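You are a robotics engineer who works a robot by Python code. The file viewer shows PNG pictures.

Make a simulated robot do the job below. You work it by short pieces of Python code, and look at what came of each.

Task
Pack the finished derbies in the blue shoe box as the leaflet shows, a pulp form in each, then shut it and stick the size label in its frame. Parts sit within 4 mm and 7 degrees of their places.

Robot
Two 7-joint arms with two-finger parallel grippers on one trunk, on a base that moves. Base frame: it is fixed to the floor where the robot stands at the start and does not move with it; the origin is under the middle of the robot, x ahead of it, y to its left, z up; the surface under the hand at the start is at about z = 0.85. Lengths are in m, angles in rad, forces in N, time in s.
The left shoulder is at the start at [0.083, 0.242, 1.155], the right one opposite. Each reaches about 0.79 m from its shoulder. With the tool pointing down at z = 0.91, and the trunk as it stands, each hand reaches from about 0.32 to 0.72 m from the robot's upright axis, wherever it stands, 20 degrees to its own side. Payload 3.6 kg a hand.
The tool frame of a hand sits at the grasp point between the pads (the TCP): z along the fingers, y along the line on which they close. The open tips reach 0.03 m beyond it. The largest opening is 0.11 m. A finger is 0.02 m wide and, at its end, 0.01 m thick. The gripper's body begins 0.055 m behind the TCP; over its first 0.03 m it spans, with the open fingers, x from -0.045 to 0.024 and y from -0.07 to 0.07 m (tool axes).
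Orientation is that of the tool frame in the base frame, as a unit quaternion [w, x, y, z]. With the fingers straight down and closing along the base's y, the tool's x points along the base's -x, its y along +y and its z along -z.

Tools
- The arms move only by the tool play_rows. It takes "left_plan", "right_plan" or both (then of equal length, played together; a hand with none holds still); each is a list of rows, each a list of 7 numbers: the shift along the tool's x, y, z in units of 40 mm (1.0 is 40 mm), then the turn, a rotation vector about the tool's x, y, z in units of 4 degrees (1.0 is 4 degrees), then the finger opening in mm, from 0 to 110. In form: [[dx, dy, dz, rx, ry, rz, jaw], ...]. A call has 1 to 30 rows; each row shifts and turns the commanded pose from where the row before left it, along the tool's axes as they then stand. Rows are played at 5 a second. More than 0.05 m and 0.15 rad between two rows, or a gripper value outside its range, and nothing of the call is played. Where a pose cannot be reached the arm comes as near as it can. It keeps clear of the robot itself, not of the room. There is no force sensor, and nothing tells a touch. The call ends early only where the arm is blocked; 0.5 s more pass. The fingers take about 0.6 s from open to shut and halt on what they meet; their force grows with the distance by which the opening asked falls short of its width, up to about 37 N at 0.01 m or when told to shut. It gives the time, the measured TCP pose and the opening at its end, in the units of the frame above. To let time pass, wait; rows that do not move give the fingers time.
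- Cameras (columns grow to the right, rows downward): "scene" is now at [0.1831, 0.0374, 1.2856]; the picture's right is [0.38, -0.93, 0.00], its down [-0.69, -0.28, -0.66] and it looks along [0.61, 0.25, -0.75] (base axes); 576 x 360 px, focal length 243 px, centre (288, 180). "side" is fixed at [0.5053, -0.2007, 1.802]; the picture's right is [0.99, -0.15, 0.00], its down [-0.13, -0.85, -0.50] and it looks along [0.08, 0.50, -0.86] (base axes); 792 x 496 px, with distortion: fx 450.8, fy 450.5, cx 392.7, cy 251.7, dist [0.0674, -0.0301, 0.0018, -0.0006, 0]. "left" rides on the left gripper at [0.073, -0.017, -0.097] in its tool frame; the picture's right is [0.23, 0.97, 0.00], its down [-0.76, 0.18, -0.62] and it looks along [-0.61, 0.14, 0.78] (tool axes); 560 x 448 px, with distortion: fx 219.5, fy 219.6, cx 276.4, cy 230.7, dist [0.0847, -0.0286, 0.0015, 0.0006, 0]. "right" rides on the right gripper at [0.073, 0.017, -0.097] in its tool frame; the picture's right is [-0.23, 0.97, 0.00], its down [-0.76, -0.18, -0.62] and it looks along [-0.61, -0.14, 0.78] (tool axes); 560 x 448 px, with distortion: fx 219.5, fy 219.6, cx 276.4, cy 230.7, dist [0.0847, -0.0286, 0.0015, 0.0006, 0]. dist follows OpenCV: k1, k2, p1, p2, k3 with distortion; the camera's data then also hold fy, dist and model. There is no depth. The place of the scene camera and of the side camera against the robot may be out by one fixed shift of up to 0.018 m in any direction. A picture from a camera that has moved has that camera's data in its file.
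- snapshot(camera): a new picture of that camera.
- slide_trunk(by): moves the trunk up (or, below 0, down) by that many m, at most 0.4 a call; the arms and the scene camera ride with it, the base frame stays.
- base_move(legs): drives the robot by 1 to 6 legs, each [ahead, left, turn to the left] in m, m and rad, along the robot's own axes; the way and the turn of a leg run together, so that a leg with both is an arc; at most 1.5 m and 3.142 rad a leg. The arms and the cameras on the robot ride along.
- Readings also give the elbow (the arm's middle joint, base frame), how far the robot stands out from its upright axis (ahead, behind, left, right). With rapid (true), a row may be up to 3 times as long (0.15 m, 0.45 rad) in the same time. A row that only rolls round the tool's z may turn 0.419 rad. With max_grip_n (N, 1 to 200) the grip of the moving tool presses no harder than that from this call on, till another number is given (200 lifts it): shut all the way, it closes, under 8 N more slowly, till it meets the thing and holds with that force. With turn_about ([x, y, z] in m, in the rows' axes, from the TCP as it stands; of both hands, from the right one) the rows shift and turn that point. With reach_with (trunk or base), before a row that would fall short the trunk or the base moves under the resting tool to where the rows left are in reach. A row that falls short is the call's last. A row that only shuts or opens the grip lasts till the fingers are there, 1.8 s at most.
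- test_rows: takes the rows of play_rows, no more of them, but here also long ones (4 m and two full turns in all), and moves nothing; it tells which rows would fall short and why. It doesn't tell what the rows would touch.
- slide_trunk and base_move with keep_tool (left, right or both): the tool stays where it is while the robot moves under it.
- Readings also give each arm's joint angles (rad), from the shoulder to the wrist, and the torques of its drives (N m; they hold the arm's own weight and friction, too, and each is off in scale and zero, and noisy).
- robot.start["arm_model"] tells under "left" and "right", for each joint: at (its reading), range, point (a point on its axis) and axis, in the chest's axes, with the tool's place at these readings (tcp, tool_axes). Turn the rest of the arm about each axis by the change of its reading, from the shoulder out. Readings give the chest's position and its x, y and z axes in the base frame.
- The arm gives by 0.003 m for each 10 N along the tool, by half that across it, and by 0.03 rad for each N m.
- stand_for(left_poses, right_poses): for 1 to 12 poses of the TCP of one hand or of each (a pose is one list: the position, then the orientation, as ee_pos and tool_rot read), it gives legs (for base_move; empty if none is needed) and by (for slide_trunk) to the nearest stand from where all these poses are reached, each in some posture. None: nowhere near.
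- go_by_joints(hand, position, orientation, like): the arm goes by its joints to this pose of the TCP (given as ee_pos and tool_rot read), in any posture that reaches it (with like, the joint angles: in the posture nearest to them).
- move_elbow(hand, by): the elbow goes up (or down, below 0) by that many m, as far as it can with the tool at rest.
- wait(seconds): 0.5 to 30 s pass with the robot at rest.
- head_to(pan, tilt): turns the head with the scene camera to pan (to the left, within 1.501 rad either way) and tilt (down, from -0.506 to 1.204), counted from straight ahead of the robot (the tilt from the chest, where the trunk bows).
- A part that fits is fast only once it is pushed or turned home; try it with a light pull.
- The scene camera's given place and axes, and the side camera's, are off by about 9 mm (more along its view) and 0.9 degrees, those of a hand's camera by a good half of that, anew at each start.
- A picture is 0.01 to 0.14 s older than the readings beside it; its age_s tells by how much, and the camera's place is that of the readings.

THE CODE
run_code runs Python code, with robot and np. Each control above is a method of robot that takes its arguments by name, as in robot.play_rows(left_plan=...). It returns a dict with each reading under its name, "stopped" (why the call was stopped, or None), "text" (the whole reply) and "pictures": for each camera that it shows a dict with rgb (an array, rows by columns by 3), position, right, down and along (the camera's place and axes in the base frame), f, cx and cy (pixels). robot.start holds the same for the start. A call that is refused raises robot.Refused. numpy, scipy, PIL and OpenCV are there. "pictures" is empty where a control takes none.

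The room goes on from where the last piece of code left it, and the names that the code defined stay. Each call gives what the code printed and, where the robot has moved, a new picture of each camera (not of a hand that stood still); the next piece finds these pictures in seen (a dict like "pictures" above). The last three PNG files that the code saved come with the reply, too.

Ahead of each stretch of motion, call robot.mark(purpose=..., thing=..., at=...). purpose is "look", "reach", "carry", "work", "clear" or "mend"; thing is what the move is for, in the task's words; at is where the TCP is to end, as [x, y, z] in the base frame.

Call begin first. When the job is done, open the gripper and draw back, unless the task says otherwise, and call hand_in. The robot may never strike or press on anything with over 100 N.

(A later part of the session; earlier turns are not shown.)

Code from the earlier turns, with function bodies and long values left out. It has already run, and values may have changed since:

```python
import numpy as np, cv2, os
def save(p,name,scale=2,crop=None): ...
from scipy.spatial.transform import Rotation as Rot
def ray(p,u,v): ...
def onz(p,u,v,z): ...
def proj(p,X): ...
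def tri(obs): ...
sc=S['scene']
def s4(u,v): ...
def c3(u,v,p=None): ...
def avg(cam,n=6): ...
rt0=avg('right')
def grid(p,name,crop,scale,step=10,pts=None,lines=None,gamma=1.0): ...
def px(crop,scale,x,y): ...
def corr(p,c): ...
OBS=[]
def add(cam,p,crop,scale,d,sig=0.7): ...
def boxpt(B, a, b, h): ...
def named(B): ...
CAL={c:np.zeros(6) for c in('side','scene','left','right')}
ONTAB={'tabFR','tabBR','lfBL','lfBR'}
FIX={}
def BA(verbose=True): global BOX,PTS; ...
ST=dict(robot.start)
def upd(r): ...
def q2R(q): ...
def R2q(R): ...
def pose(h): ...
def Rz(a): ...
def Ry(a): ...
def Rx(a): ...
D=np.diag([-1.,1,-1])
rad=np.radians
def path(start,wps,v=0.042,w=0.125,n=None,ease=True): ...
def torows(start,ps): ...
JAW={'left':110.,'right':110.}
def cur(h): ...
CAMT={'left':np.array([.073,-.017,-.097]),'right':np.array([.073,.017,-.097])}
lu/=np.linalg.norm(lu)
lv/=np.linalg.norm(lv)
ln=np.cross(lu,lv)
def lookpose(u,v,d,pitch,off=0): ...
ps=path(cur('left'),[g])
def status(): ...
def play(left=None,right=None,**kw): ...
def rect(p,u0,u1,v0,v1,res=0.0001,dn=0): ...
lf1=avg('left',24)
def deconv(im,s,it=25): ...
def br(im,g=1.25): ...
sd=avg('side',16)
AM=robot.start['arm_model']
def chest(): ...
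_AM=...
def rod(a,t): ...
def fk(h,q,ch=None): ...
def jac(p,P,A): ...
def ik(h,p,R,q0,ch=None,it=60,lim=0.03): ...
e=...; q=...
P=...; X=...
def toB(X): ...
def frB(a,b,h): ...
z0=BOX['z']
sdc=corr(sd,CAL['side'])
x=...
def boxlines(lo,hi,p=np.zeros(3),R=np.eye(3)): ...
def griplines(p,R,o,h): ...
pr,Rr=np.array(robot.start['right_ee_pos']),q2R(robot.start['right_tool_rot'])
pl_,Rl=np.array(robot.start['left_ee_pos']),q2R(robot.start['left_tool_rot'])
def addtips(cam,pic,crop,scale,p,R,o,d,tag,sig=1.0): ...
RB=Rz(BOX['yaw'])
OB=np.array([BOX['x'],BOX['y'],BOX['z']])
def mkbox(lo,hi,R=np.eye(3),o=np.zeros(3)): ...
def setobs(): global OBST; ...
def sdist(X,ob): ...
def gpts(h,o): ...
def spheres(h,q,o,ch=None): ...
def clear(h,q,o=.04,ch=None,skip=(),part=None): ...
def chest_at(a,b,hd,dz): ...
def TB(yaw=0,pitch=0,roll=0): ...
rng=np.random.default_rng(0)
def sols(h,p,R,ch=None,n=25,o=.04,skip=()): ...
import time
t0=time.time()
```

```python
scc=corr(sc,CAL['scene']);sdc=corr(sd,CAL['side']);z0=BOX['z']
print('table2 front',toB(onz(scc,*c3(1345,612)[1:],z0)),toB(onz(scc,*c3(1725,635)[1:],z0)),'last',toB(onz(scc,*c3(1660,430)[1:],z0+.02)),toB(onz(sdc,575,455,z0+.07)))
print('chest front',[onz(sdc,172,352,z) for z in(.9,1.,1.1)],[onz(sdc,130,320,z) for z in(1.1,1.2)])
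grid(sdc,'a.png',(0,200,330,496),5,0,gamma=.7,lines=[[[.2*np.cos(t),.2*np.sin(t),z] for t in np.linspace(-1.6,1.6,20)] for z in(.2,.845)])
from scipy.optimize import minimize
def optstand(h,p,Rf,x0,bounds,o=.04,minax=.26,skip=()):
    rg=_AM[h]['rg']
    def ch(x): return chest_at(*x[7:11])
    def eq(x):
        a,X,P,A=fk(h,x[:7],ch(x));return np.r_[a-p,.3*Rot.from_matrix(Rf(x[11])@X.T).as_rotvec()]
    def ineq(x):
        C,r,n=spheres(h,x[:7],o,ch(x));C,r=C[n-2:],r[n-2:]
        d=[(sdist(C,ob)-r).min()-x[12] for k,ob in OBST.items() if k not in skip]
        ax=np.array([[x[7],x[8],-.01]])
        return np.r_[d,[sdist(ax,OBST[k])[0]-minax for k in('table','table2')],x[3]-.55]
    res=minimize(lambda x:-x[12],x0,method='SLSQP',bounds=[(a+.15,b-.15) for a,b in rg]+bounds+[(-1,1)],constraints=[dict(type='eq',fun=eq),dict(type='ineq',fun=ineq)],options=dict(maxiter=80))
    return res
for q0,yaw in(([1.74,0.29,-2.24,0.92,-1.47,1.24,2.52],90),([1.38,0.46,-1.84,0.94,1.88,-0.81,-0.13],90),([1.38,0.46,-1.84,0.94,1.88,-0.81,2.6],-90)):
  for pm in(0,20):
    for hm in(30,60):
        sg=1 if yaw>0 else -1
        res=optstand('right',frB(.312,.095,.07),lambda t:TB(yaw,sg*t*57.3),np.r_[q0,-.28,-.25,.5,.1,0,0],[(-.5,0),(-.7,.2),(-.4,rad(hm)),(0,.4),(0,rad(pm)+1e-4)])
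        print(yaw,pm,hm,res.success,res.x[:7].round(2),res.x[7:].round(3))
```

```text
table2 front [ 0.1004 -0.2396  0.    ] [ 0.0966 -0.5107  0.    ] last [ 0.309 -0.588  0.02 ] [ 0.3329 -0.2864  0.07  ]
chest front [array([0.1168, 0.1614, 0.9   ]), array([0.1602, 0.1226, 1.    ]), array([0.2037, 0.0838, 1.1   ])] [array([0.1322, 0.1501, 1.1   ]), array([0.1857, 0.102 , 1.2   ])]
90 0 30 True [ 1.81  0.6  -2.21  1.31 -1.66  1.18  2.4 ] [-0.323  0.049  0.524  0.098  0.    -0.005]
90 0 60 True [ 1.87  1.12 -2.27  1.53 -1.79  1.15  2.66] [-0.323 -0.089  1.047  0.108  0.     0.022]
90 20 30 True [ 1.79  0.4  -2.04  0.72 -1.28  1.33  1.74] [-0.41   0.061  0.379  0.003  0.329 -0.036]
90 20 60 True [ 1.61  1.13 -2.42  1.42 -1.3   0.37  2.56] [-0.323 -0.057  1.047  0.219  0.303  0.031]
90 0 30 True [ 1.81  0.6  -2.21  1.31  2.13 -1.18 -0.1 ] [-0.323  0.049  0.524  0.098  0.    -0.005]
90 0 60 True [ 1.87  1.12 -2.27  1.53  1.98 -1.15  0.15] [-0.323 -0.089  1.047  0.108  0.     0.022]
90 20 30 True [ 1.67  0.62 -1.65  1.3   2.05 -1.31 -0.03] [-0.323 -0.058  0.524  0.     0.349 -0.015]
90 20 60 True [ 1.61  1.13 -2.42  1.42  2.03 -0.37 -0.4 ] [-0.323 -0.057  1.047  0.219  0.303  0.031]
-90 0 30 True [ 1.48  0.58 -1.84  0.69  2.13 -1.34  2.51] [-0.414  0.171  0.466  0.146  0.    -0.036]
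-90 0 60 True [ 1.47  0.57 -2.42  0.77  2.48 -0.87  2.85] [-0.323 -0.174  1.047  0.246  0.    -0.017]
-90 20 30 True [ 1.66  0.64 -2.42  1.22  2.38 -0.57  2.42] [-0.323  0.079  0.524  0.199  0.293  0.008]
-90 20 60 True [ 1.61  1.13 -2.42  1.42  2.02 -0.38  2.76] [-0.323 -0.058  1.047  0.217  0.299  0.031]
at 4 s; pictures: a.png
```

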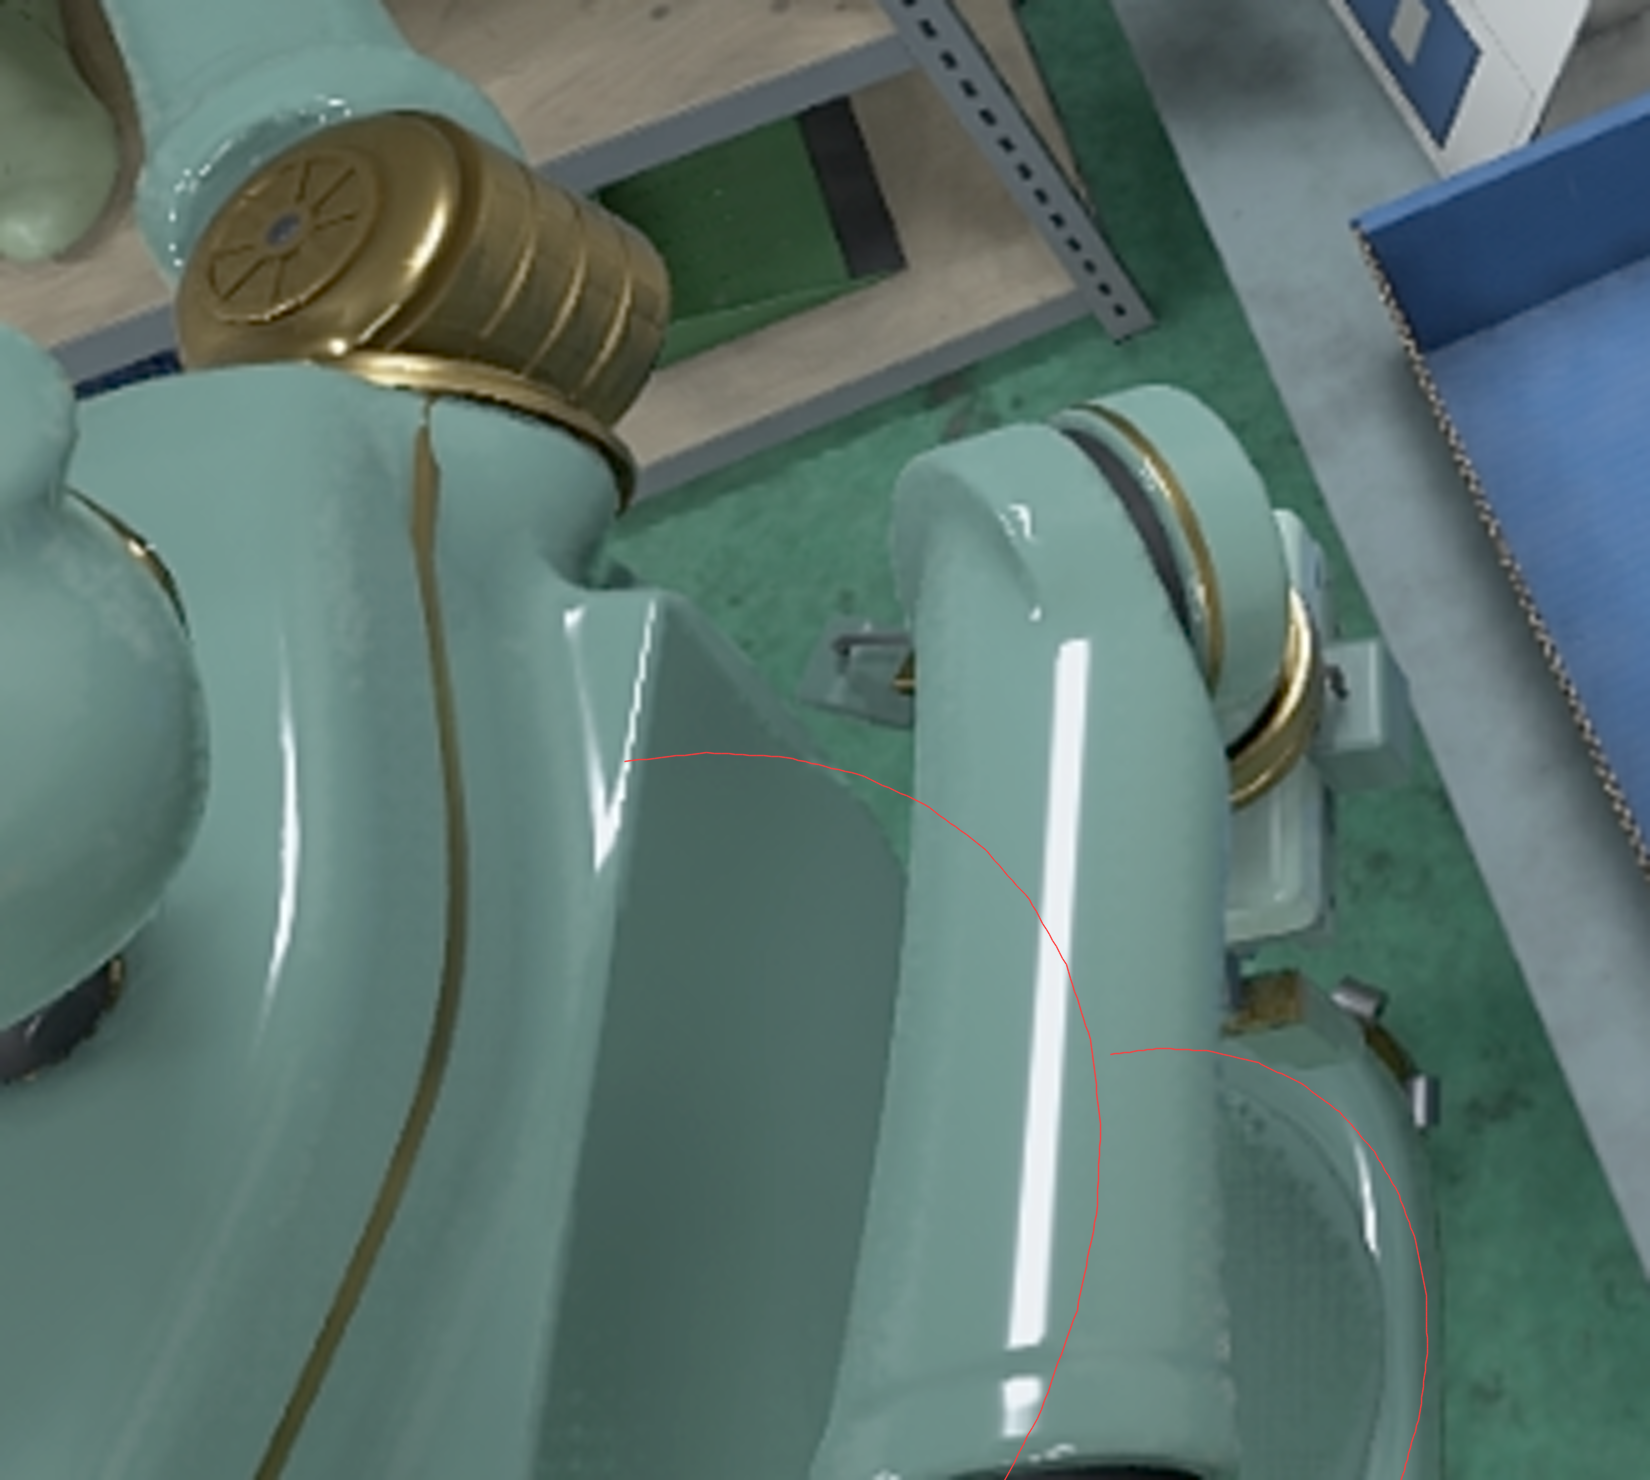

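```python
OBST['table2']=mkbox((.09,-1.2,-.03),(.49,-.24,0));OBST['last']=mkbox((.26,-.6,0),(.39,-.27,.12))
for name,p,yaw in(('shoeR',(.315,.485,.07),90),('shoeR',(.315,.485,.07),-90),('form2',(.343,.662,.075),0)):
  for dz in(.1,.15,.2,.25):
    ch=chest_at(-.30,.40,rad(-30),dz)
    s=sols('left',frB(*p),TB(yaw),ch,16)
    if not s: print(name,dz,'none');continue
    res=optstand('left',frB(*p),lambda t:TB(yaw),np.r_[s[0][1],-.3,.4,-.4,dz,0,0],[(-.5,0),(.2,.55),(rad(-20),.2),(dz,dz+1e-4),(0,1e-4)],minax=.24)
    print(name,yaw,dz,res.success,res.x[:7].round(2),res.x[7:].round(3))
for dz in(.1,.15,.2):
  for hm in(45,55):
    res=optstand('right',frB(.312,.095,.07),lambda t:TB(90,t*57.3),np.r_[1.87,1.12,-2.27,1.53,1.98,-1.15,0.15,-.3,-.08,.8,dz,0,0],[(-.5,0),(-.7,.2),(-.4,rad(hm)),(dz,dz+1e-4),(0,rad(12))],minax=.24)
    print('L',dz,hm,res.success,res.x[:7].round(2),res.x[7:].round(3))
```

```text
shoeR 90 0.1 True [-1.    2.42  0.28  1.48 -1.15  0.77 -1.19] [-0.303  0.263 -0.349  0.1    0.     0.042]
shoeR 90 0.15 True [ 1.79  0.47 -2.42  1.26 -1.45  0.95 -0.85] [-0.303  0.434 -0.349  0.15   0.     0.045]
shoeR 90 0.2 True [ 1.66  0.49 -2.42  1.16 -1.44  0.87 -0.91] [-0.303  0.402 -0.349  0.2    0.     0.046]
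shoeR 90 0.25 True [ 1.53  0.49 -2.42  1.01 -1.35  0.79 -1.02] [-0.303  0.369 -0.349  0.25   0.     0.046]
shoeR -90 0.1 True [ 1.91  0.46 -2.42  1.33 -1.44  1.03  2.3 ] [-0.303  0.45  -0.349  0.1    0.     0.042]
shoeR -90 0.15 True [ 1.79  0.47 -2.42  1.26 -1.45  0.95  2.29] [-0.303  0.434 -0.349  0.15   0.     0.045]
shoeR -90 0.2 True [ 1.66  0.49 -2.42  1.16 -1.44  0.87  2.24] [-0.303  0.402 -0.349  0.2    0.     0.046]
shoeR -90 0.25 True [ 1.53  0.51 -2.42  1.03  2.19 -0.78 -0.62] [-0.303  0.36  -0.349  0.25   0.     0.046]
form2 0 0.1 False [-1.    2.39  0.13  1.29  2.71 -0.81  0.4 ] [-0.303  0.365 -0.349  0.1    0.     0.066]
form2 0 0.15 True [ 1.78  0.58 -2.42  1.19 -1.41  0.98 -2.62] [-0.303  0.55  -0.349  0.15   0.     0.07 ]
form2 0 0.2 True [ 1.65  0.52 -2.42  1.04  2.28 -0.91  0.95] [-0.303  0.549 -0.349  0.2    0.     0.073]
form2 0 0.25 True [ 1.5   0.51 -2.42  0.86  2.37 -0.84  0.76] [-0.303  0.512 -0.349  0.25   0.     0.072]
L 0.1 45 True [ 1.96  0.84 -2.42  1.56  2.03 -0.95  0.05] [-0.303 -0.03   0.785  0.1    0.08   0.025]
L 0.1 55 True [ 1.98  1.01 -2.42  1.6   1.98 -1.02  0.16] [-0.303 -0.076  0.96   0.1    0.05   0.031]
L 0.15 45 True [ 1.83  0.86 -2.42  1.52  1.95 -0.72 -0.06] [-0.303 -0.023  0.785  0.15   0.178  0.029]
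L 0.15 55 True [ 1.84  1.02 -2.42  1.56  1.87 -0.75  0.05] [-0.303 -0.072  0.96   0.15   0.166  0.035]
L 0.2 45 True [ 1.63  0.86 -2.29  1.41  1.88 -0.64 -0.13] [-0.303 -0.017  0.785  0.2    0.209  0.028]
L 0.2 55 True [ 1.61  1.04 -2.27  1.48  1.79 -0.63 -0.03] [-0.303 -0.058  0.96   0.2    0.209  0.034]
at 4 s; pictures: none, as the robot has not moved
```

```python
robot.mark(purpose='reach',thing='left derby',at=frB(.312,.095,.07).tolist())
r=upd(robot.slide_trunk(by=0.17));print(r['text']);status()
```

```text
t: 6.9
left_ee_pos: [0.3729, 0.5614, 1.2562]
left_tool_rot: [0.598, -0.165, 0.774, 0.127]
left_opening: 0.11
left_joint angles: [1.475, 2.053, -1.562, 2.311, 0.41, -0.787, 1.677]
left_joint torques: [2.17, 3.21, 6.72, 0.65, -0.52, -0.14, -0.06]
left_elbow: [-0.0764, 0.5341, 1.3488]
right_ee_pos: [0.3474, 0.0359, 1.2954]
right_tool_rot: [0.0, -0.001, 1.0, 0.001]
right_opening: 0.11
right_joint angles: [2.318, 0.098, -1.808, 1.677, 2.754, -1.655, 1.923]
right_joint torques: [10.98, 4.4, 7.41, -5.56, -0.07, -0.23, -0.01]
right_elbow: [0.2851, -0.2444, 1.5219]
trunk travel left (down, up): [-0.441, 0.322]
robot x, y, heading: [-0.0019, 0.0005, -0.002]
stands out: [0.428, 0.27, 0.634, 0.307]
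chest position: [0.0191, -0.0003, 1.3256]
chest axes: [[0.9986, 0.0, -0.052], [0.0, 1.0, -0.0003], [0.052, 0.0003, 0.9986]]
head pan, tilt: [1.0, 0.55]
left [0.3729 0.5614 1.2562] open 0.11 q [ 1.48  2.05 -1.56  2.31  0.41 -0.79  1.68] elbow [-0.0764, 0.5341, 1.3488]
right [0.3474 0.0359 1.2954] open 0.11 q [ 2.32  0.1  -1.81  1.68  2.75 -1.66  1.92] elbow [0.2851, -0.2444, 1.5219]
t 6.9 base [-0.0019, 0.0005, -0.002] trunk [-0.441, 0.322] chest [0.0191, -0.0003, 1.3256] [0.9986, 0.0, -0.052]
at 7 s; pictures: scene, right, left, side
```

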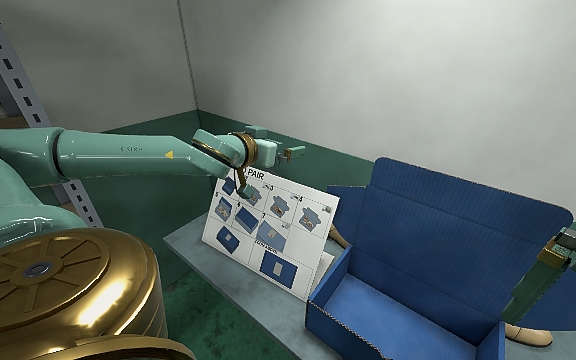

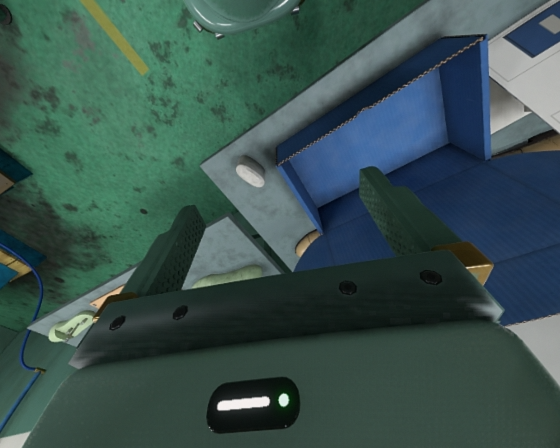

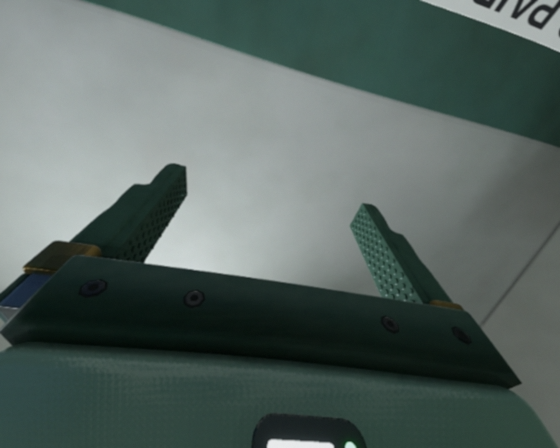

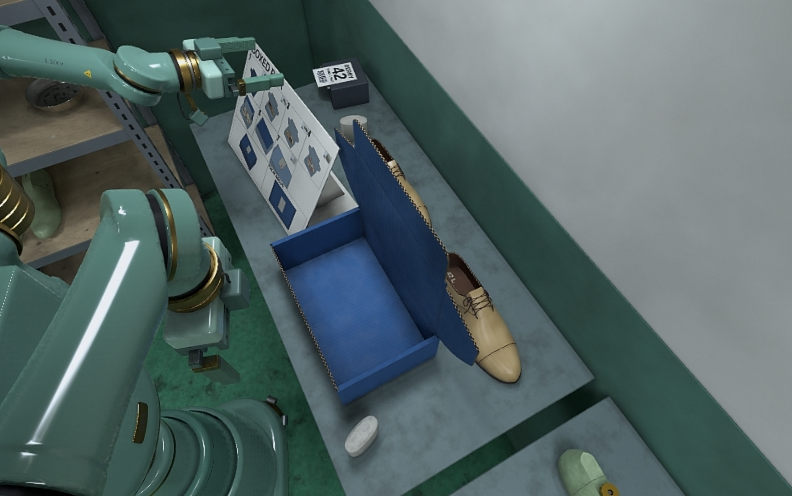

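```python
sc4=avg('scene',8);rt1=avg('right',8);sd1=avg('side',8);P4=dict(left=pose('left'),right=pose('right'))
grid(corr(rt1,CAL['right']),'a.png',(190,10,560,290),5,0,gamma=.7,pts=[PTS[k] for k in('FLt','FRt','FRb','FLb','BLf','BRf','BLt','BRt','tabFR','form1','lfBR')])
grid(corr(sc4,CAL['scene']),'b.png',(150,110,576,360),4,0,gamma=.7,pts=[PTS[k] for k in('FLt','FRt','FRb','FLb','BLf','BRf','BLt','BRt','lfTR','lfBL','lfBR','lidL','wingL','g4','g7','gb','gr')])
grid(sd1,'c.png',(0,200,330,496),4,0,gamma=.7)
for hm in(35,45,55):
  for tl in(0,12):
    res=optstand('right',frB(.312,.095,.07),lambda t:TB(90,t*57.3),np.r_[1.87,1.12,-2.27,1.53,1.98,-1.15,0.15,-.3,-.08,.8,0,0,0],[(-.5,0),(-.7,.2),(-.4,rad(hm)),(0,1e-4),(0,rad(tl)+1e-4)],minax=.21)
    print('L',hm,res.success,res.x[:7].round(2),res.x[7:].round(3))
```

```text
L 35 True [ 1.41  0.68 -1.97  1.28  1.88 -1.19 -0.  ] [-0.273  0.049  0.611  0.     0.     0.005]
L 35 True [ 1.62  0.68 -2.39  1.36  2.1  -0.67 -0.3 ] [-0.273  0.049  0.611  0.     0.21   0.018]
L 45 True [ 1.39  0.85 -1.95  1.39  1.83 -1.17  0.12] [-0.273  0.007  0.785  0.     0.     0.018]
L 45 True [ 1.65  0.86 -2.42  1.48  1.94 -0.64 -0.12] [-0.273  0.014  0.785  0.     0.206  0.029]
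L 55 True [ 1.33  1.02 -1.88  1.46  1.78 -1.18  0.21] [-0.273 -0.036  0.96   0.     0.     0.029]
L 55 True [ 1.66  1.03 -2.42  1.56  1.82 -0.65  0.03] [-0.273 -0.031  0.96   0.     0.198  0.037]
at 7 s; pictures: a.png, b.png, c.png
```

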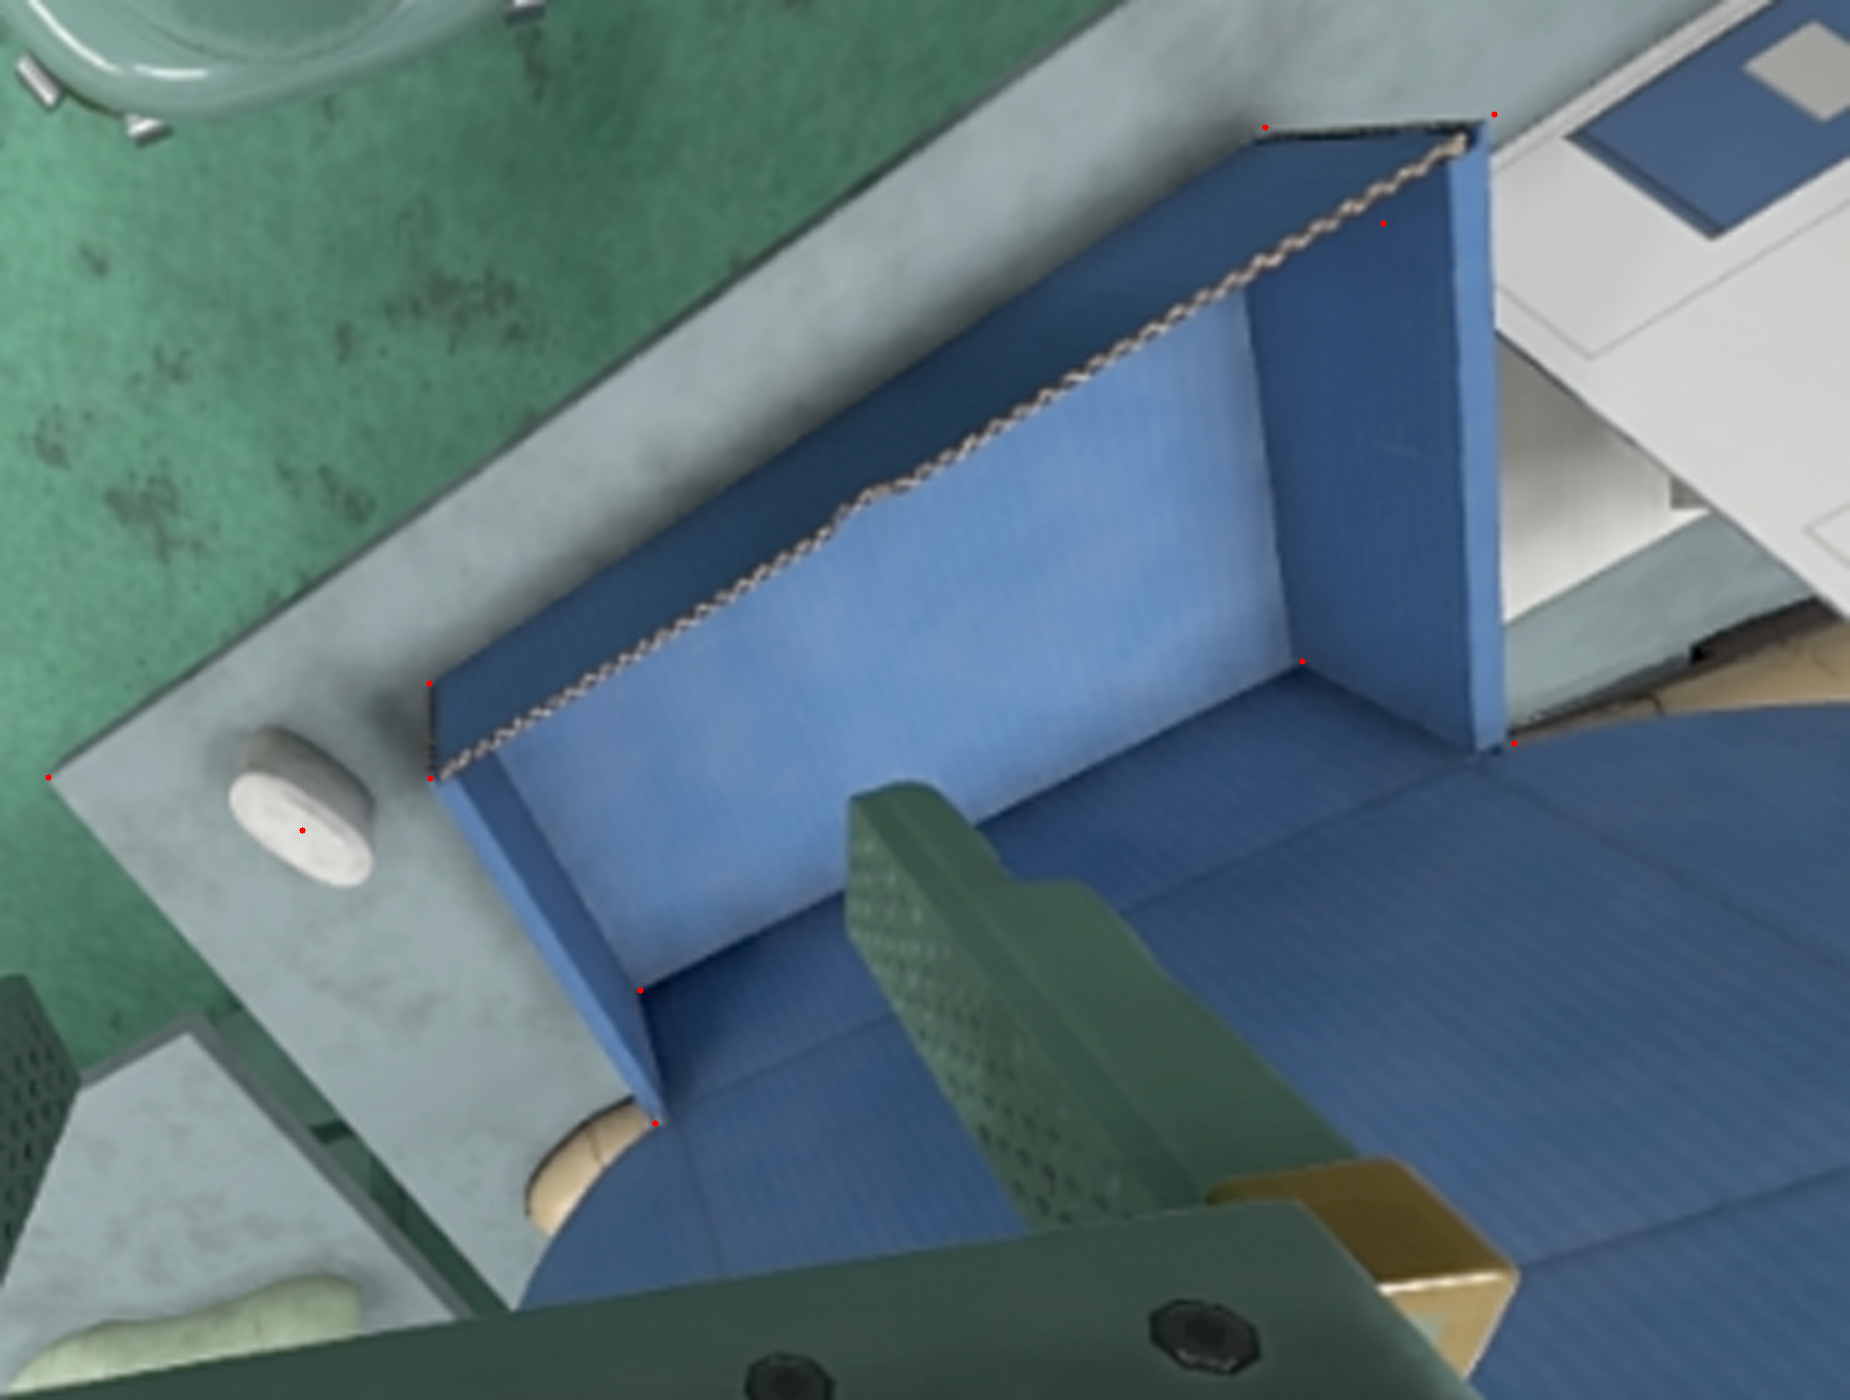

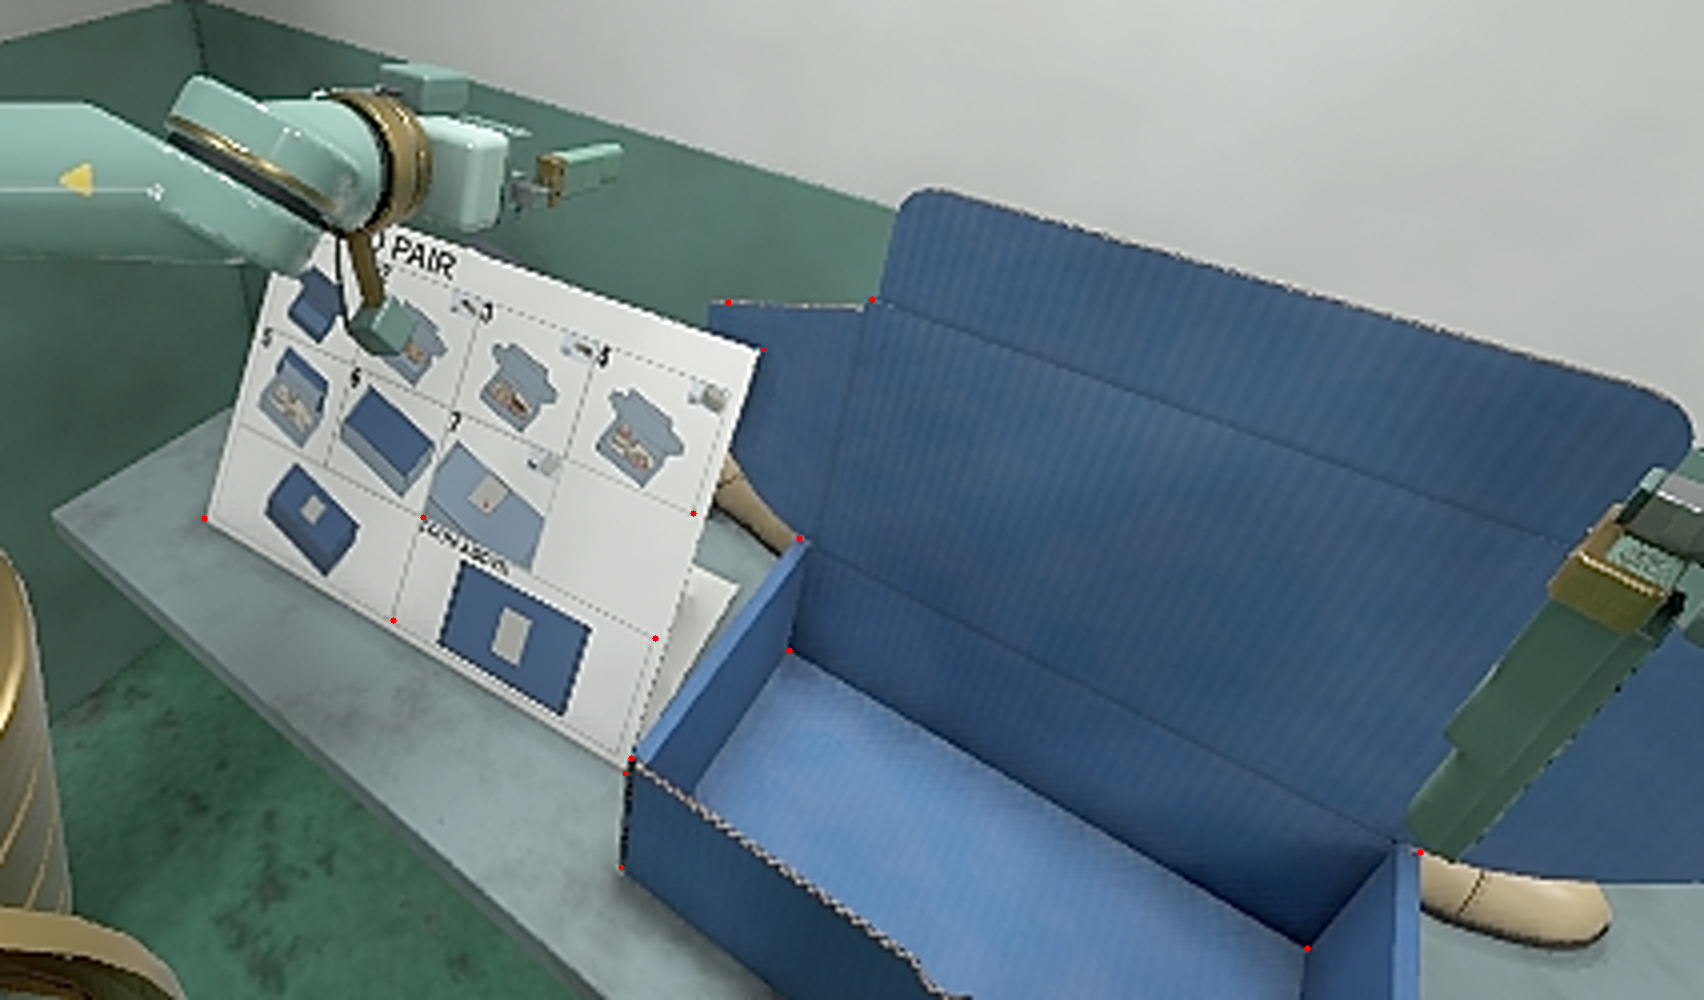

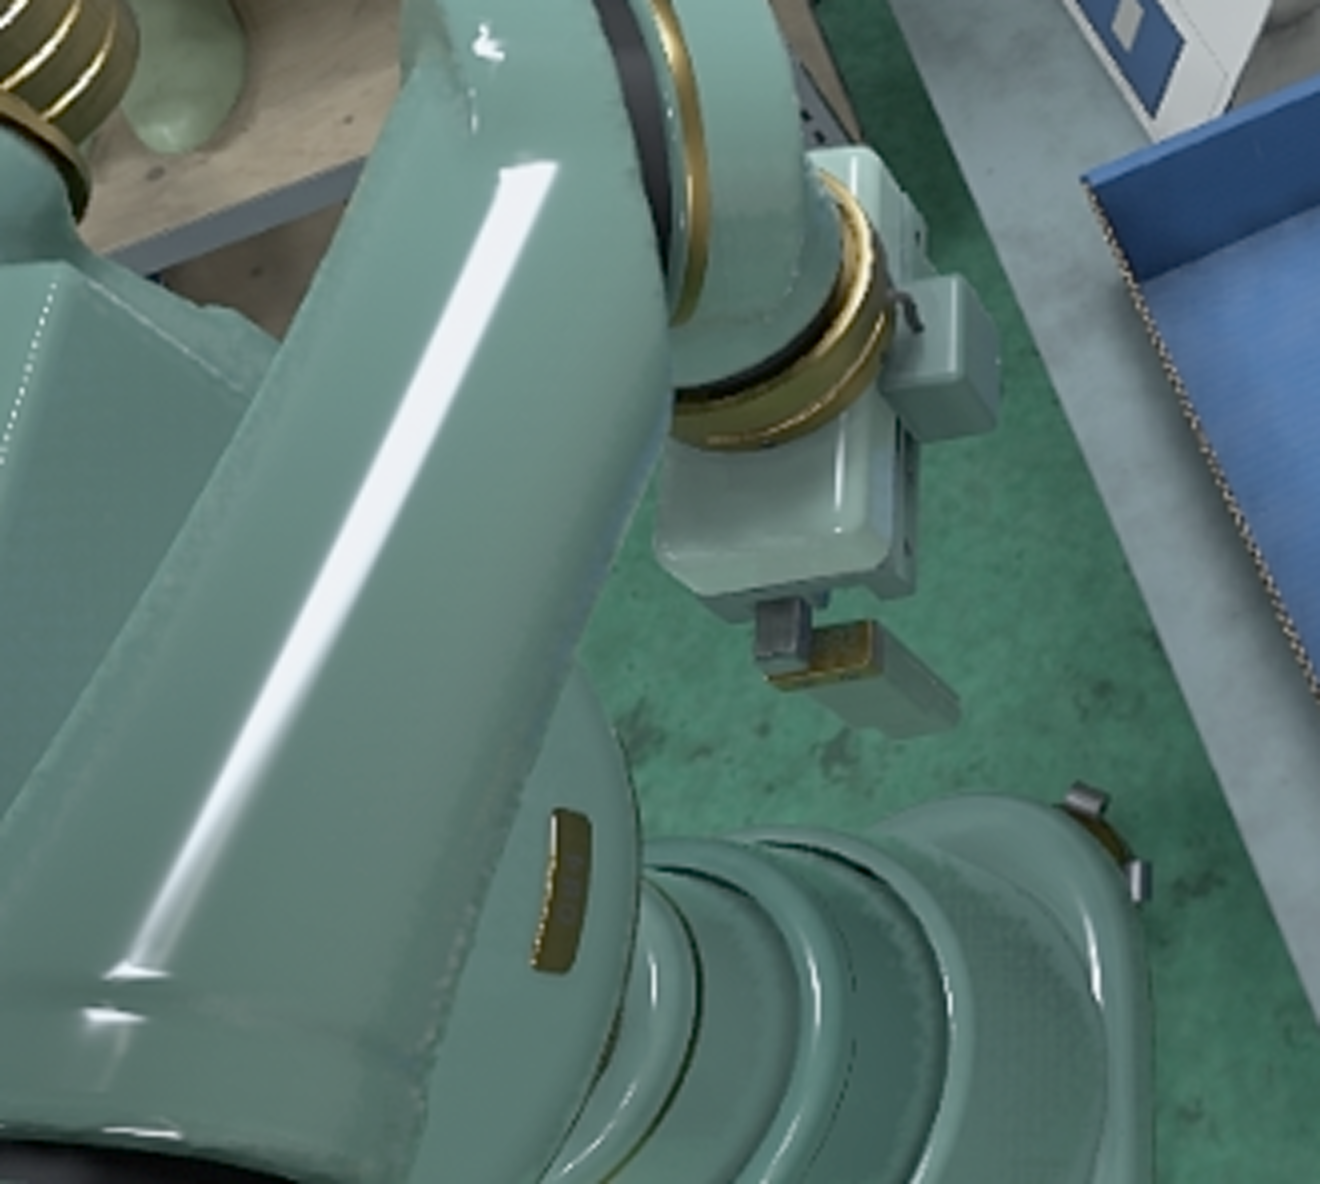

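```python
add('right',rt1,(190,10),5,dict(FLt=(1487,120),FRt=(432,782),FRb=(431,682),FLb=(1258,131),BLf=(1298,664),BRf=(640,991),BLt=(1508,745),tabFR=(48,778),form1=(301,830),gr=(1592,358)))
add('scene',sc4,(150,110),4,dict(FLt=(628,760),FLb=(621,870),BLf=(791,651),BRf=(1308,947),BRt=(1420,852),lfTR=(760,351),lfBL=(203,520),wingL2=(709,302),tabFL=(52,517)))
add('side',sd,(260,100),5,dict(wingL2=(374,142)))
OBS[:]=[o for o in OBS if o[2]!='wingL']
ONTAB.add('tabFL')
BA();RB=Rz(BOX['yaw']);OB=np.array([BOX['x'],BOX['y'],BOX['z']]);print(toB(PTS['wingL2']),toB(PTS['tabFL']))
def leg_to(a,b,hd):
    bx,by,bh=ST['robot x, y, heading'];T=frB(a,b,0);th=BOX['yaw']+hd-bh
    d=Rz(-bh)[:2,:2]@(T[:2]-[bx,by])
    V=np.eye(2) if abs(th)<1e-4 else np.array([[np.sin(th),np.cos(th)-1],[1-np.cos(th),np.sin(th)]])/th
    return [*map(float,np.linalg.solve(V,d)),float(th)]
def simleg(leg,qs=None,o=None):
    bx,by,bh=ST['robot x, y, heading'];out=[]
    for s in np.linspace(.001,1,13):
        th=leg[2]*s;V=np.eye(2) if abs(th)<1e-6 else np.array([[np.sin(th),np.cos(th)-1],[1-np.cos(th),np.sin(th)]])/th
        xy=np.array([bx,by])+Rz(bh)[:2,:2]@V@np.array(leg[:2])*s;ab=toB([*xy,0])
        ch=chest_at(ab[0],ab[1],bh+th-BOX['yaw'],0)
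        print(ab[:2].round(3),[(round(float(c[0]),3),c[1]) for c in(clear(h,(qs or {}).get(h,ST[h+'_joint angles']),JAW[h]/1000,ch) for h in('left','right'))])
S1=(-.265,-.04,rad(55));leg=leg_to(*S1);print(leg);simleg(leg)
def sim(h,ps,q=None,ch=None,skip=(),every=1,quiet=False):
    q=np.array(ST[h+'_joint angles'] if q is None else q);worst=(9,)
    x,X,_,_=fk(h,q,ch)
    for i,(p,R,j) in enumerate(ps):
        dr=Rot.from_matrix(R@X.T).as_rotvec()
        for s in(.33,.66,1): q,e=ik(h,x+(p-x)*s,Rot.from_rotvec(dr*s).as_matrix()@X,q,ch)
        x,X=p,R;c=clear(h,q,j/1000,ch,skip);worst=min(worst,c)
        if not quiet and(i%every==0 or i==len(ps)-1 or e>2e-3): print(i,toB(p).round(3),q.round(2),'e%.3f'%e,'clr %.3f'%c[0],c[1],c[2],'elb',toB(fk(h,q,ch)[2][3]).round(2))
    print('worst',worst);return q
ch=chest_at(*S1,0);x,X,_,_=fk('right',ST['right_joint angles'],ch);print(toB(x))
ps=path((x,X,110),[(frB(.10,.06,.47),TB(70,5),80),(frB(.27,.0,.45),TB(85,10),60),(frB(.315,.06,.30),TB(90,10),50),(frB(.312,.095,.07),TB(90,10),40)])
qg=sim('right',ps,ch=ch,every=2)
ps=path(ps[-1],[(frB(.312,.095,.45),TB(90,10),0),(frB(.22,.14,.53),TB(90,10),0),(frB(.10,.24,.45),TB(90,10),0),(frB(.11,.25,.15),TB(90,10),0),(frB(.13,.25,.073),TB(90,10),0)])
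sim('right',ps,qg,ch=ch,every=2)
```

```text
{'x': 0.4457, 'y': 0.0138, 'z': 0.8464, 'yaw': 0.3329, 'L': 0.3583, 'W': 0.2171, 'H': 0.1146, 'ts': 0.011, 'tb': 0.0031}
side [ 0.0026 -0.0146 -0.0046 -0.0044  0.0065 -0.0018]
scene [ 0.0041  0.0031  0.0092  0.0051  0.0124 -0.0084]
left [-0.0001  0.0008  0.004   0.0079  0.0048  0.0056]
right [-0.0023  0.0008 -0.0049 -0.0028  0.0066  0.0024]
form1 [ 0.4766 -0.0553  0.9102]
g3 [0.3644 0.6256 1.014 ]
g4 [0.4478 0.4463 1.0121]
g7 [0.3249 0.6122 0.9339]
gb [0.2851 0.5944 0.8595]
gr [0.4086 0.428  0.9313]
lfBL [0.1941 0.7959 0.8464]
lfBR [0.3688 0.4016 0.8464]
lfTL [0.334  0.8424 1.1148]
lfTR [0.507  0.4611 1.1149]
lidL [0.5332 0.4053 1.1749]
tabBR [ 0.973  -0.0127  0.8464]
tabFL [0.0812 0.8704 0.8464]
tabFR [ 0.4479 -0.1869  0.8463]
wingL2 [0.5014 0.5083 1.1272]
rms 0.6644712303106339
   scene g3 [-0.0108 -1.3041]
   left tipl1-11 [-2.5783  1.414 ]
[0.2143 0.4492 0.2809] [-0.0646  0.9287  0.    ]
[0.10848968330325234, -0.23097802608300574, 1.2947825091933873]
[-0.427  0.133] [(0.117, 'wingL'), (0.269, 'lid')]
[-0.424  0.112] [(0.156, 'leaf'), (0.261, 'lid')]
[-0.418  0.092] [(0.182, 'leaf'), (0.255, 'lid')]
[-0.411  0.072] [(0.214, 'leaf'), (0.25, 'lid')]
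[-0.401  0.053] [(0.252, 'leaf'), (0.245, 'lid')]
[-0.389  0.036] [(0.242, 'shelf'), (0.242, 'lid')]
[-0.375  0.02 ] [(0.235, 'shelf'), (0.238, 'lid')]
[-0.36   0.005] [(0.237, 'shelf'), (0.234, 'lid')]
[-0.343 -0.008] [(0.245, 'shelf'), (0.232, 'lid')]
[-0.325 -0.019] [(0.26, 'shelf'), (0.233, 'lid')]
[-0.306 -0.028] [(0.281, 'shelf'), (0.234, 'lid')]
[-0.286 -0.035] [(0.308, 'shelf'), (0.213, 'lid')]
[-0.265 -0.04 ] [(0.342, 'shelf'), (0.192, 'lid')]
[-0.0944  0.2663  0.4483]
0 [-0.084  0.248  0.452] [ 2.34  0.16 -1.8   1.76  2.75 -1.65  1.92] e0.000 clr 0.190 lid 65 elb [0.11 0.04 0.68]
2 [-0.04   0.178  0.462] [ 2.41  0.42 -1.78  2.05  2.74 -1.66  1.9 ] e0.000 clr 0.187 lid 65 elb [ 0.16 -0.03  0.68]
4 [0.014 0.115 0.468] [ 2.47  0.71 -1.78  2.25  2.78 -1.76  1.82] e0.000 clr 0.148 lid 10 elb [ 0.21 -0.11  0.66]
6 [0.082 0.067 0.47 ] [ 2.51  1.02 -1.82  2.32  2.82 -1.96  1.66] e0.000 clr 0.086 lid 10 elb [ 0.23 -0.19  0.62]
8 [0.161 0.038 0.468] [ 2.5   1.27 -1.85  2.25  2.82 -2.18  1.43] e0.000 clr 0.029 lid 11 elb [ 0.24 -0.24  0.56]
10 [0.239 0.011 0.459] [ 2.45  1.44 -1.85  2.1   2.77 -2.32  1.12] e0.000 clr 0.021 lid 23 elb [ 0.24 -0.28  0.52]
12 [0.289 0.015 0.41 ] [ 2.31  1.5  -1.89  2.    2.5  -2.12  0.7 ] e0.000 clr 0.028 lid 19 elb [ 0.24 -0.29  0.5 ]
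14 [0.31  0.048 0.336] [ 2.13  1.43 -1.98  1.93  2.23 -1.76  0.44] e0.000 clr 0.034 lid 50 elb [ 0.25 -0.27  0.5 ]
16 [0.318 0.069 0.256] [ 1.95  1.35 -2.06  1.86  2.02 -1.44  0.29] e0.000 clr 0.043 lid 51 elb [ 0.26 -0.24  0.49]
18 [0.32  0.084 0.173] [ 1.75  1.24 -2.11  1.75  1.87 -1.14  0.2 ] e0.000 clr 0.045 lid 51 elb [ 0.26 -0.21  0.48]
20 [0.315 0.094 0.091] [ 1.55  1.1  -2.14  1.61  1.75 -0.89  0.15] e0.000 clr 0.040 lid 51 elb [ 0.27 -0.17  0.45]
21 [0.312 0.095 0.07 ] [ 1.5   1.07 -2.14  1.57  1.73 -0.83  0.14] e0.000 clr 0.037 wingR 75 elb [ 0.27 -0.16  0.44]
worst (np.float64(0.019853091548989753), 'lid', 22)
0 [0.312 0.095 0.091] [ 1.55  1.1  -2.14  1.61  1.75 -0.89  0.16] e0.000 clr 0.037 lid 48 elb [ 0.27 -0.17  0.45]
2 [0.312 0.095 0.174] [ 1.75  1.21 -2.12  1.76  1.86 -1.14  0.24] e0.000 clr 0.037 lid 49 elb [ 0.27 -0.2   0.48]
4 [0.312 0.095 0.257] [ 1.95  1.27 -2.07  1.83  2.03 -1.41  0.32] e0.000 clr 0.037 lid 49 elb [ 0.26 -0.22  0.5 ]
6 [0.312 0.095 0.34 ] [ 2.13  1.27 -2.02  1.82  2.24 -1.67  0.41] e0.000 clr 0.037 lid 50 elb [ 0.26 -0.22  0.52]
8 [0.312 0.095 0.424] [ 2.3   1.21 -1.99  1.74  2.47 -1.91  0.51] e0.000 clr 0.079 lid 19 elb [ 0.25 -0.22  0.55]
10 [0.284 0.108 0.496] [ 2.44  1.09 -1.99  1.68  2.67 -2.07  0.65] e0.000 clr 0.081 lid 23 elb [ 0.24 -0.2   0.59]
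12 [0.218 0.141 0.53 ] [ 2.51  0.94 -1.98  1.72  2.77 -2.03  0.81] e0.000 clr 0.089 lid 23 elb [ 0.23 -0.17  0.63]
14 [0.154 0.189 0.509] [ 2.44  0.79 -1.94  1.79  2.69 -1.85  0.91] e0.000 clr 0.086 lid 11 elb [ 0.22 -0.12  0.65]
16 [0.103 0.235 0.464] [ 2.33  0.63 -1.92  1.82  2.55 -1.66  0.98] e0.000 clr 0.103 lid 11 elb [ 0.21 -0.07  0.64]
18 [0.102 0.245 0.382] [ 2.17  0.64 -1.96  1.9   2.3  -1.48  0.99] e0.000 clr 0.064 lid 26 elb [ 0.23 -0.05  0.61]
20 [0.104 0.247 0.299] [ 2.    0.63 -2.01  1.94  2.05 -1.33  1.01] e0.000 clr 0.051 lid 27 elb [ 0.24 -0.03  0.56]
22 [0.107 0.248 0.216] [ 1.81  0.61 -2.06  1.9   1.81 -1.2   1.02] e0.000 clr 0.018 lid 74 elb [ 0.24 -0.02  0.52]
24 [0.112 0.25  0.133] [ 1.62  0.56 -2.1   1.77  1.62 -1.07  0.99] e0.000 clr -0.029 lid 72 elb [ 0.23 -0.    0.46]
26 [0.13  0.25  0.073] [ 1.49  0.54 -2.11  1.62  1.53 -0.97  0.89] e0.000 clr -0.048 lid 70 elb [0.23 0.   0.43]
worst (np.float64(-0.04871445707252552), 'lid', 71)
at 7 s; pictures: none, as the robot has not moved
```

```python
robot.mark(purpose='reach',thing='left derby',at=frB(.312,.095,.07).tolist())
r=upd(robot.base_move(legs=[leg]));print(r['stopped']);status()
bx,by,bh=ST['robot x, y, heading'];print(toB([bx,by,0]),np.degrees(bh-BOX['yaw']))
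```

```text
None
left [-0.2225  0.4056  1.2551] open 0.11 q [ 1.48  2.05 -1.56  2.31  0.41 -0.79  1.68] elbow [-0.3222, -0.0373, 1.3443]
right [0.2742 0.2301 1.2967] open 0.11 q [ 2.32  0.1  -1.81  1.68  2.75 -1.66  1.92] elbow [0.5257, 0.0909, 1.5241]
t 10.6 base [0.2099, -0.113, 1.282] trunk [-0.44, 0.323] chest [0.2155, -0.0948, 1.3267] [0.2846, 0.9572, -0.0516]
[-0.2642 -0.0428 -0.8464] 54.382207730657896
at 11 s; pictures: scene, right, left, side
```

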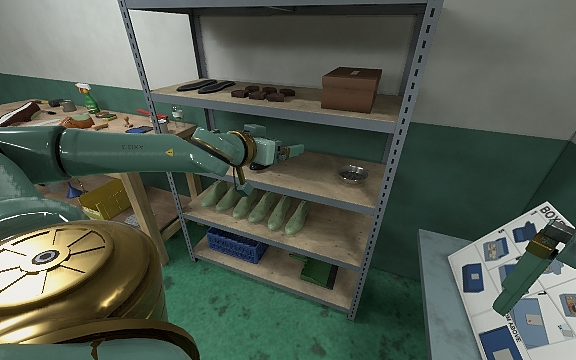

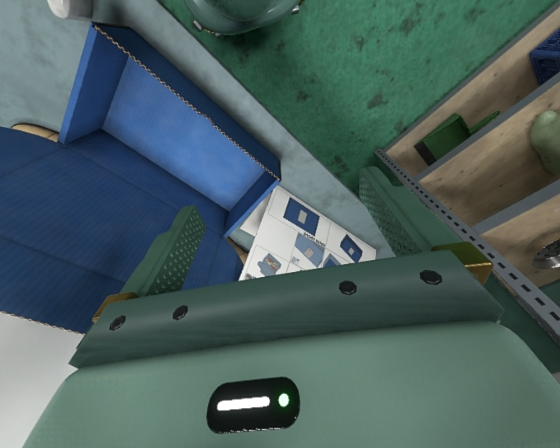

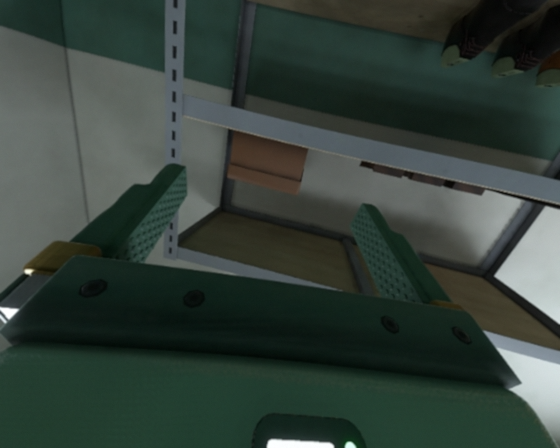

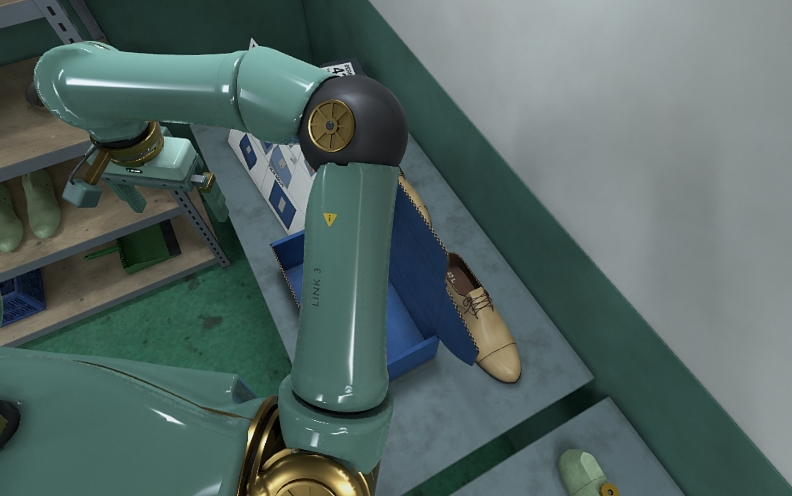

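```python
rt2=avg('right',8)
BP=['FLt','FRt','FRb','FLb','BLf','BRf','BLt','BRt']
grid(corr(rt2,CAL['right']),'a.png',(30,0,330,290),5,0,gamma=.7,pts=[PTS[k] for k in BP+['lfBR','gr','gb','g7','g4','form1']])
OBST['wingL']=mkbox((.211,.346,.115),(.217,.452,.31))
ps=path(cur('right'),[(frB(.10,.04,.485),TB(70,5),80),(frB(.24,-.005,.485),TB(83,10),60),(frB(.325,.02,.39),TB(90,10),50)])
qg=sim('right',ps,every=3)
print(robot.test_rows(right_plan=torows(cur('right'),ps))['text'])
e=np.linalg.norm(proj(corr(rt2,CAL['right']),PTS['FLt'])[0]-[281,178]);print(e)
if e<5:
    robot.mark(purpose='reach',thing='left derby',at=frB(.312,.095,.07).tolist())
    r=play(right=ps);status()
    rt3=avg('right',8);save(rt3,'b.png',5,(120,0,440,290))
```

```text
0 [-0.083  0.242  0.454] [ 2.34  0.16 -1.8   1.76  2.75 -1.65  1.92] e0.000 clr 0.195 lid 65 elb [0.11 0.03 0.68]
3 [-0.021  0.135  0.473] [ 2.46  0.55 -1.76  2.16  2.79 -1.7   1.88] e0.000 clr 0.182 lid 10 elb [ 0.18 -0.08  0.68]
5 [0.037 0.075 0.482] [ 2.67  0.82 -1.95  2.31  2.83 -1.73  1.65] e0.004 clr 0.130 lid 10 elb [ 0.2  -0.17  0.67]
6 [0.072 0.052 0.484] [ 2.88  0.92 -2.19  2.33  2.83 -1.72  1.43] e0.006 clr 0.099 lid 10 elb [ 0.19 -0.22  0.67]
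7 [0.111 0.036 0.485] [ 2.93  1.04 -2.27  2.3   2.83 -1.85  1.34] e0.002 clr 0.070 lid 10 elb [ 0.2  -0.25  0.65]
9 [0.19  0.01  0.485] [ 2.94  1.29 -2.3   2.18  2.82 -2.14  1.16] e0.000 clr 0.047 lid 11 elb [ 0.22 -0.29  0.58]
12 [0.295 0.001 0.442] [ 2.77  1.44 -2.31  1.93  2.6  -2.14  0.66] e0.000 clr 0.041 lid 22 elb [ 0.23 -0.3   0.53]
14 [0.325 0.02  0.39 ] [ 2.6   1.41 -2.34  1.85  2.4  -1.89  0.39] e0.000 clr 0.067 lid 19 elb [ 0.24 -0.28  0.53]
worst (np.float64(0.038102832974738564), 'lid', 22)
every row is in reach
1.6087590598381507
right err mm [ 0.9 -1.5  0.4] deg [-0.19 -0.14 -0.13] open 0.0497
left [-0.2212  0.4039  1.2559] open 0.11 q [ 1.47  2.05 -1.56  2.31  0.41 -0.79  1.67] elbow [-0.3201, -0.04, 1.3422]
right [0.7472 0.1374 1.2368] open 0.0497 q [ 2.39  1.43 -2.09  1.86  2.4  -1.96  0.44] elbow [0.7608, -0.1772, 1.3641]
t 14.3 base [0.2097, -0.1131, 1.282] trunk [-0.44, 0.323] chest [0.2166, -0.0944, 1.3265] [0.2852, 0.9571, -0.0518]
at 14 s; pictures: scene, right, side, a.png, b.png
```

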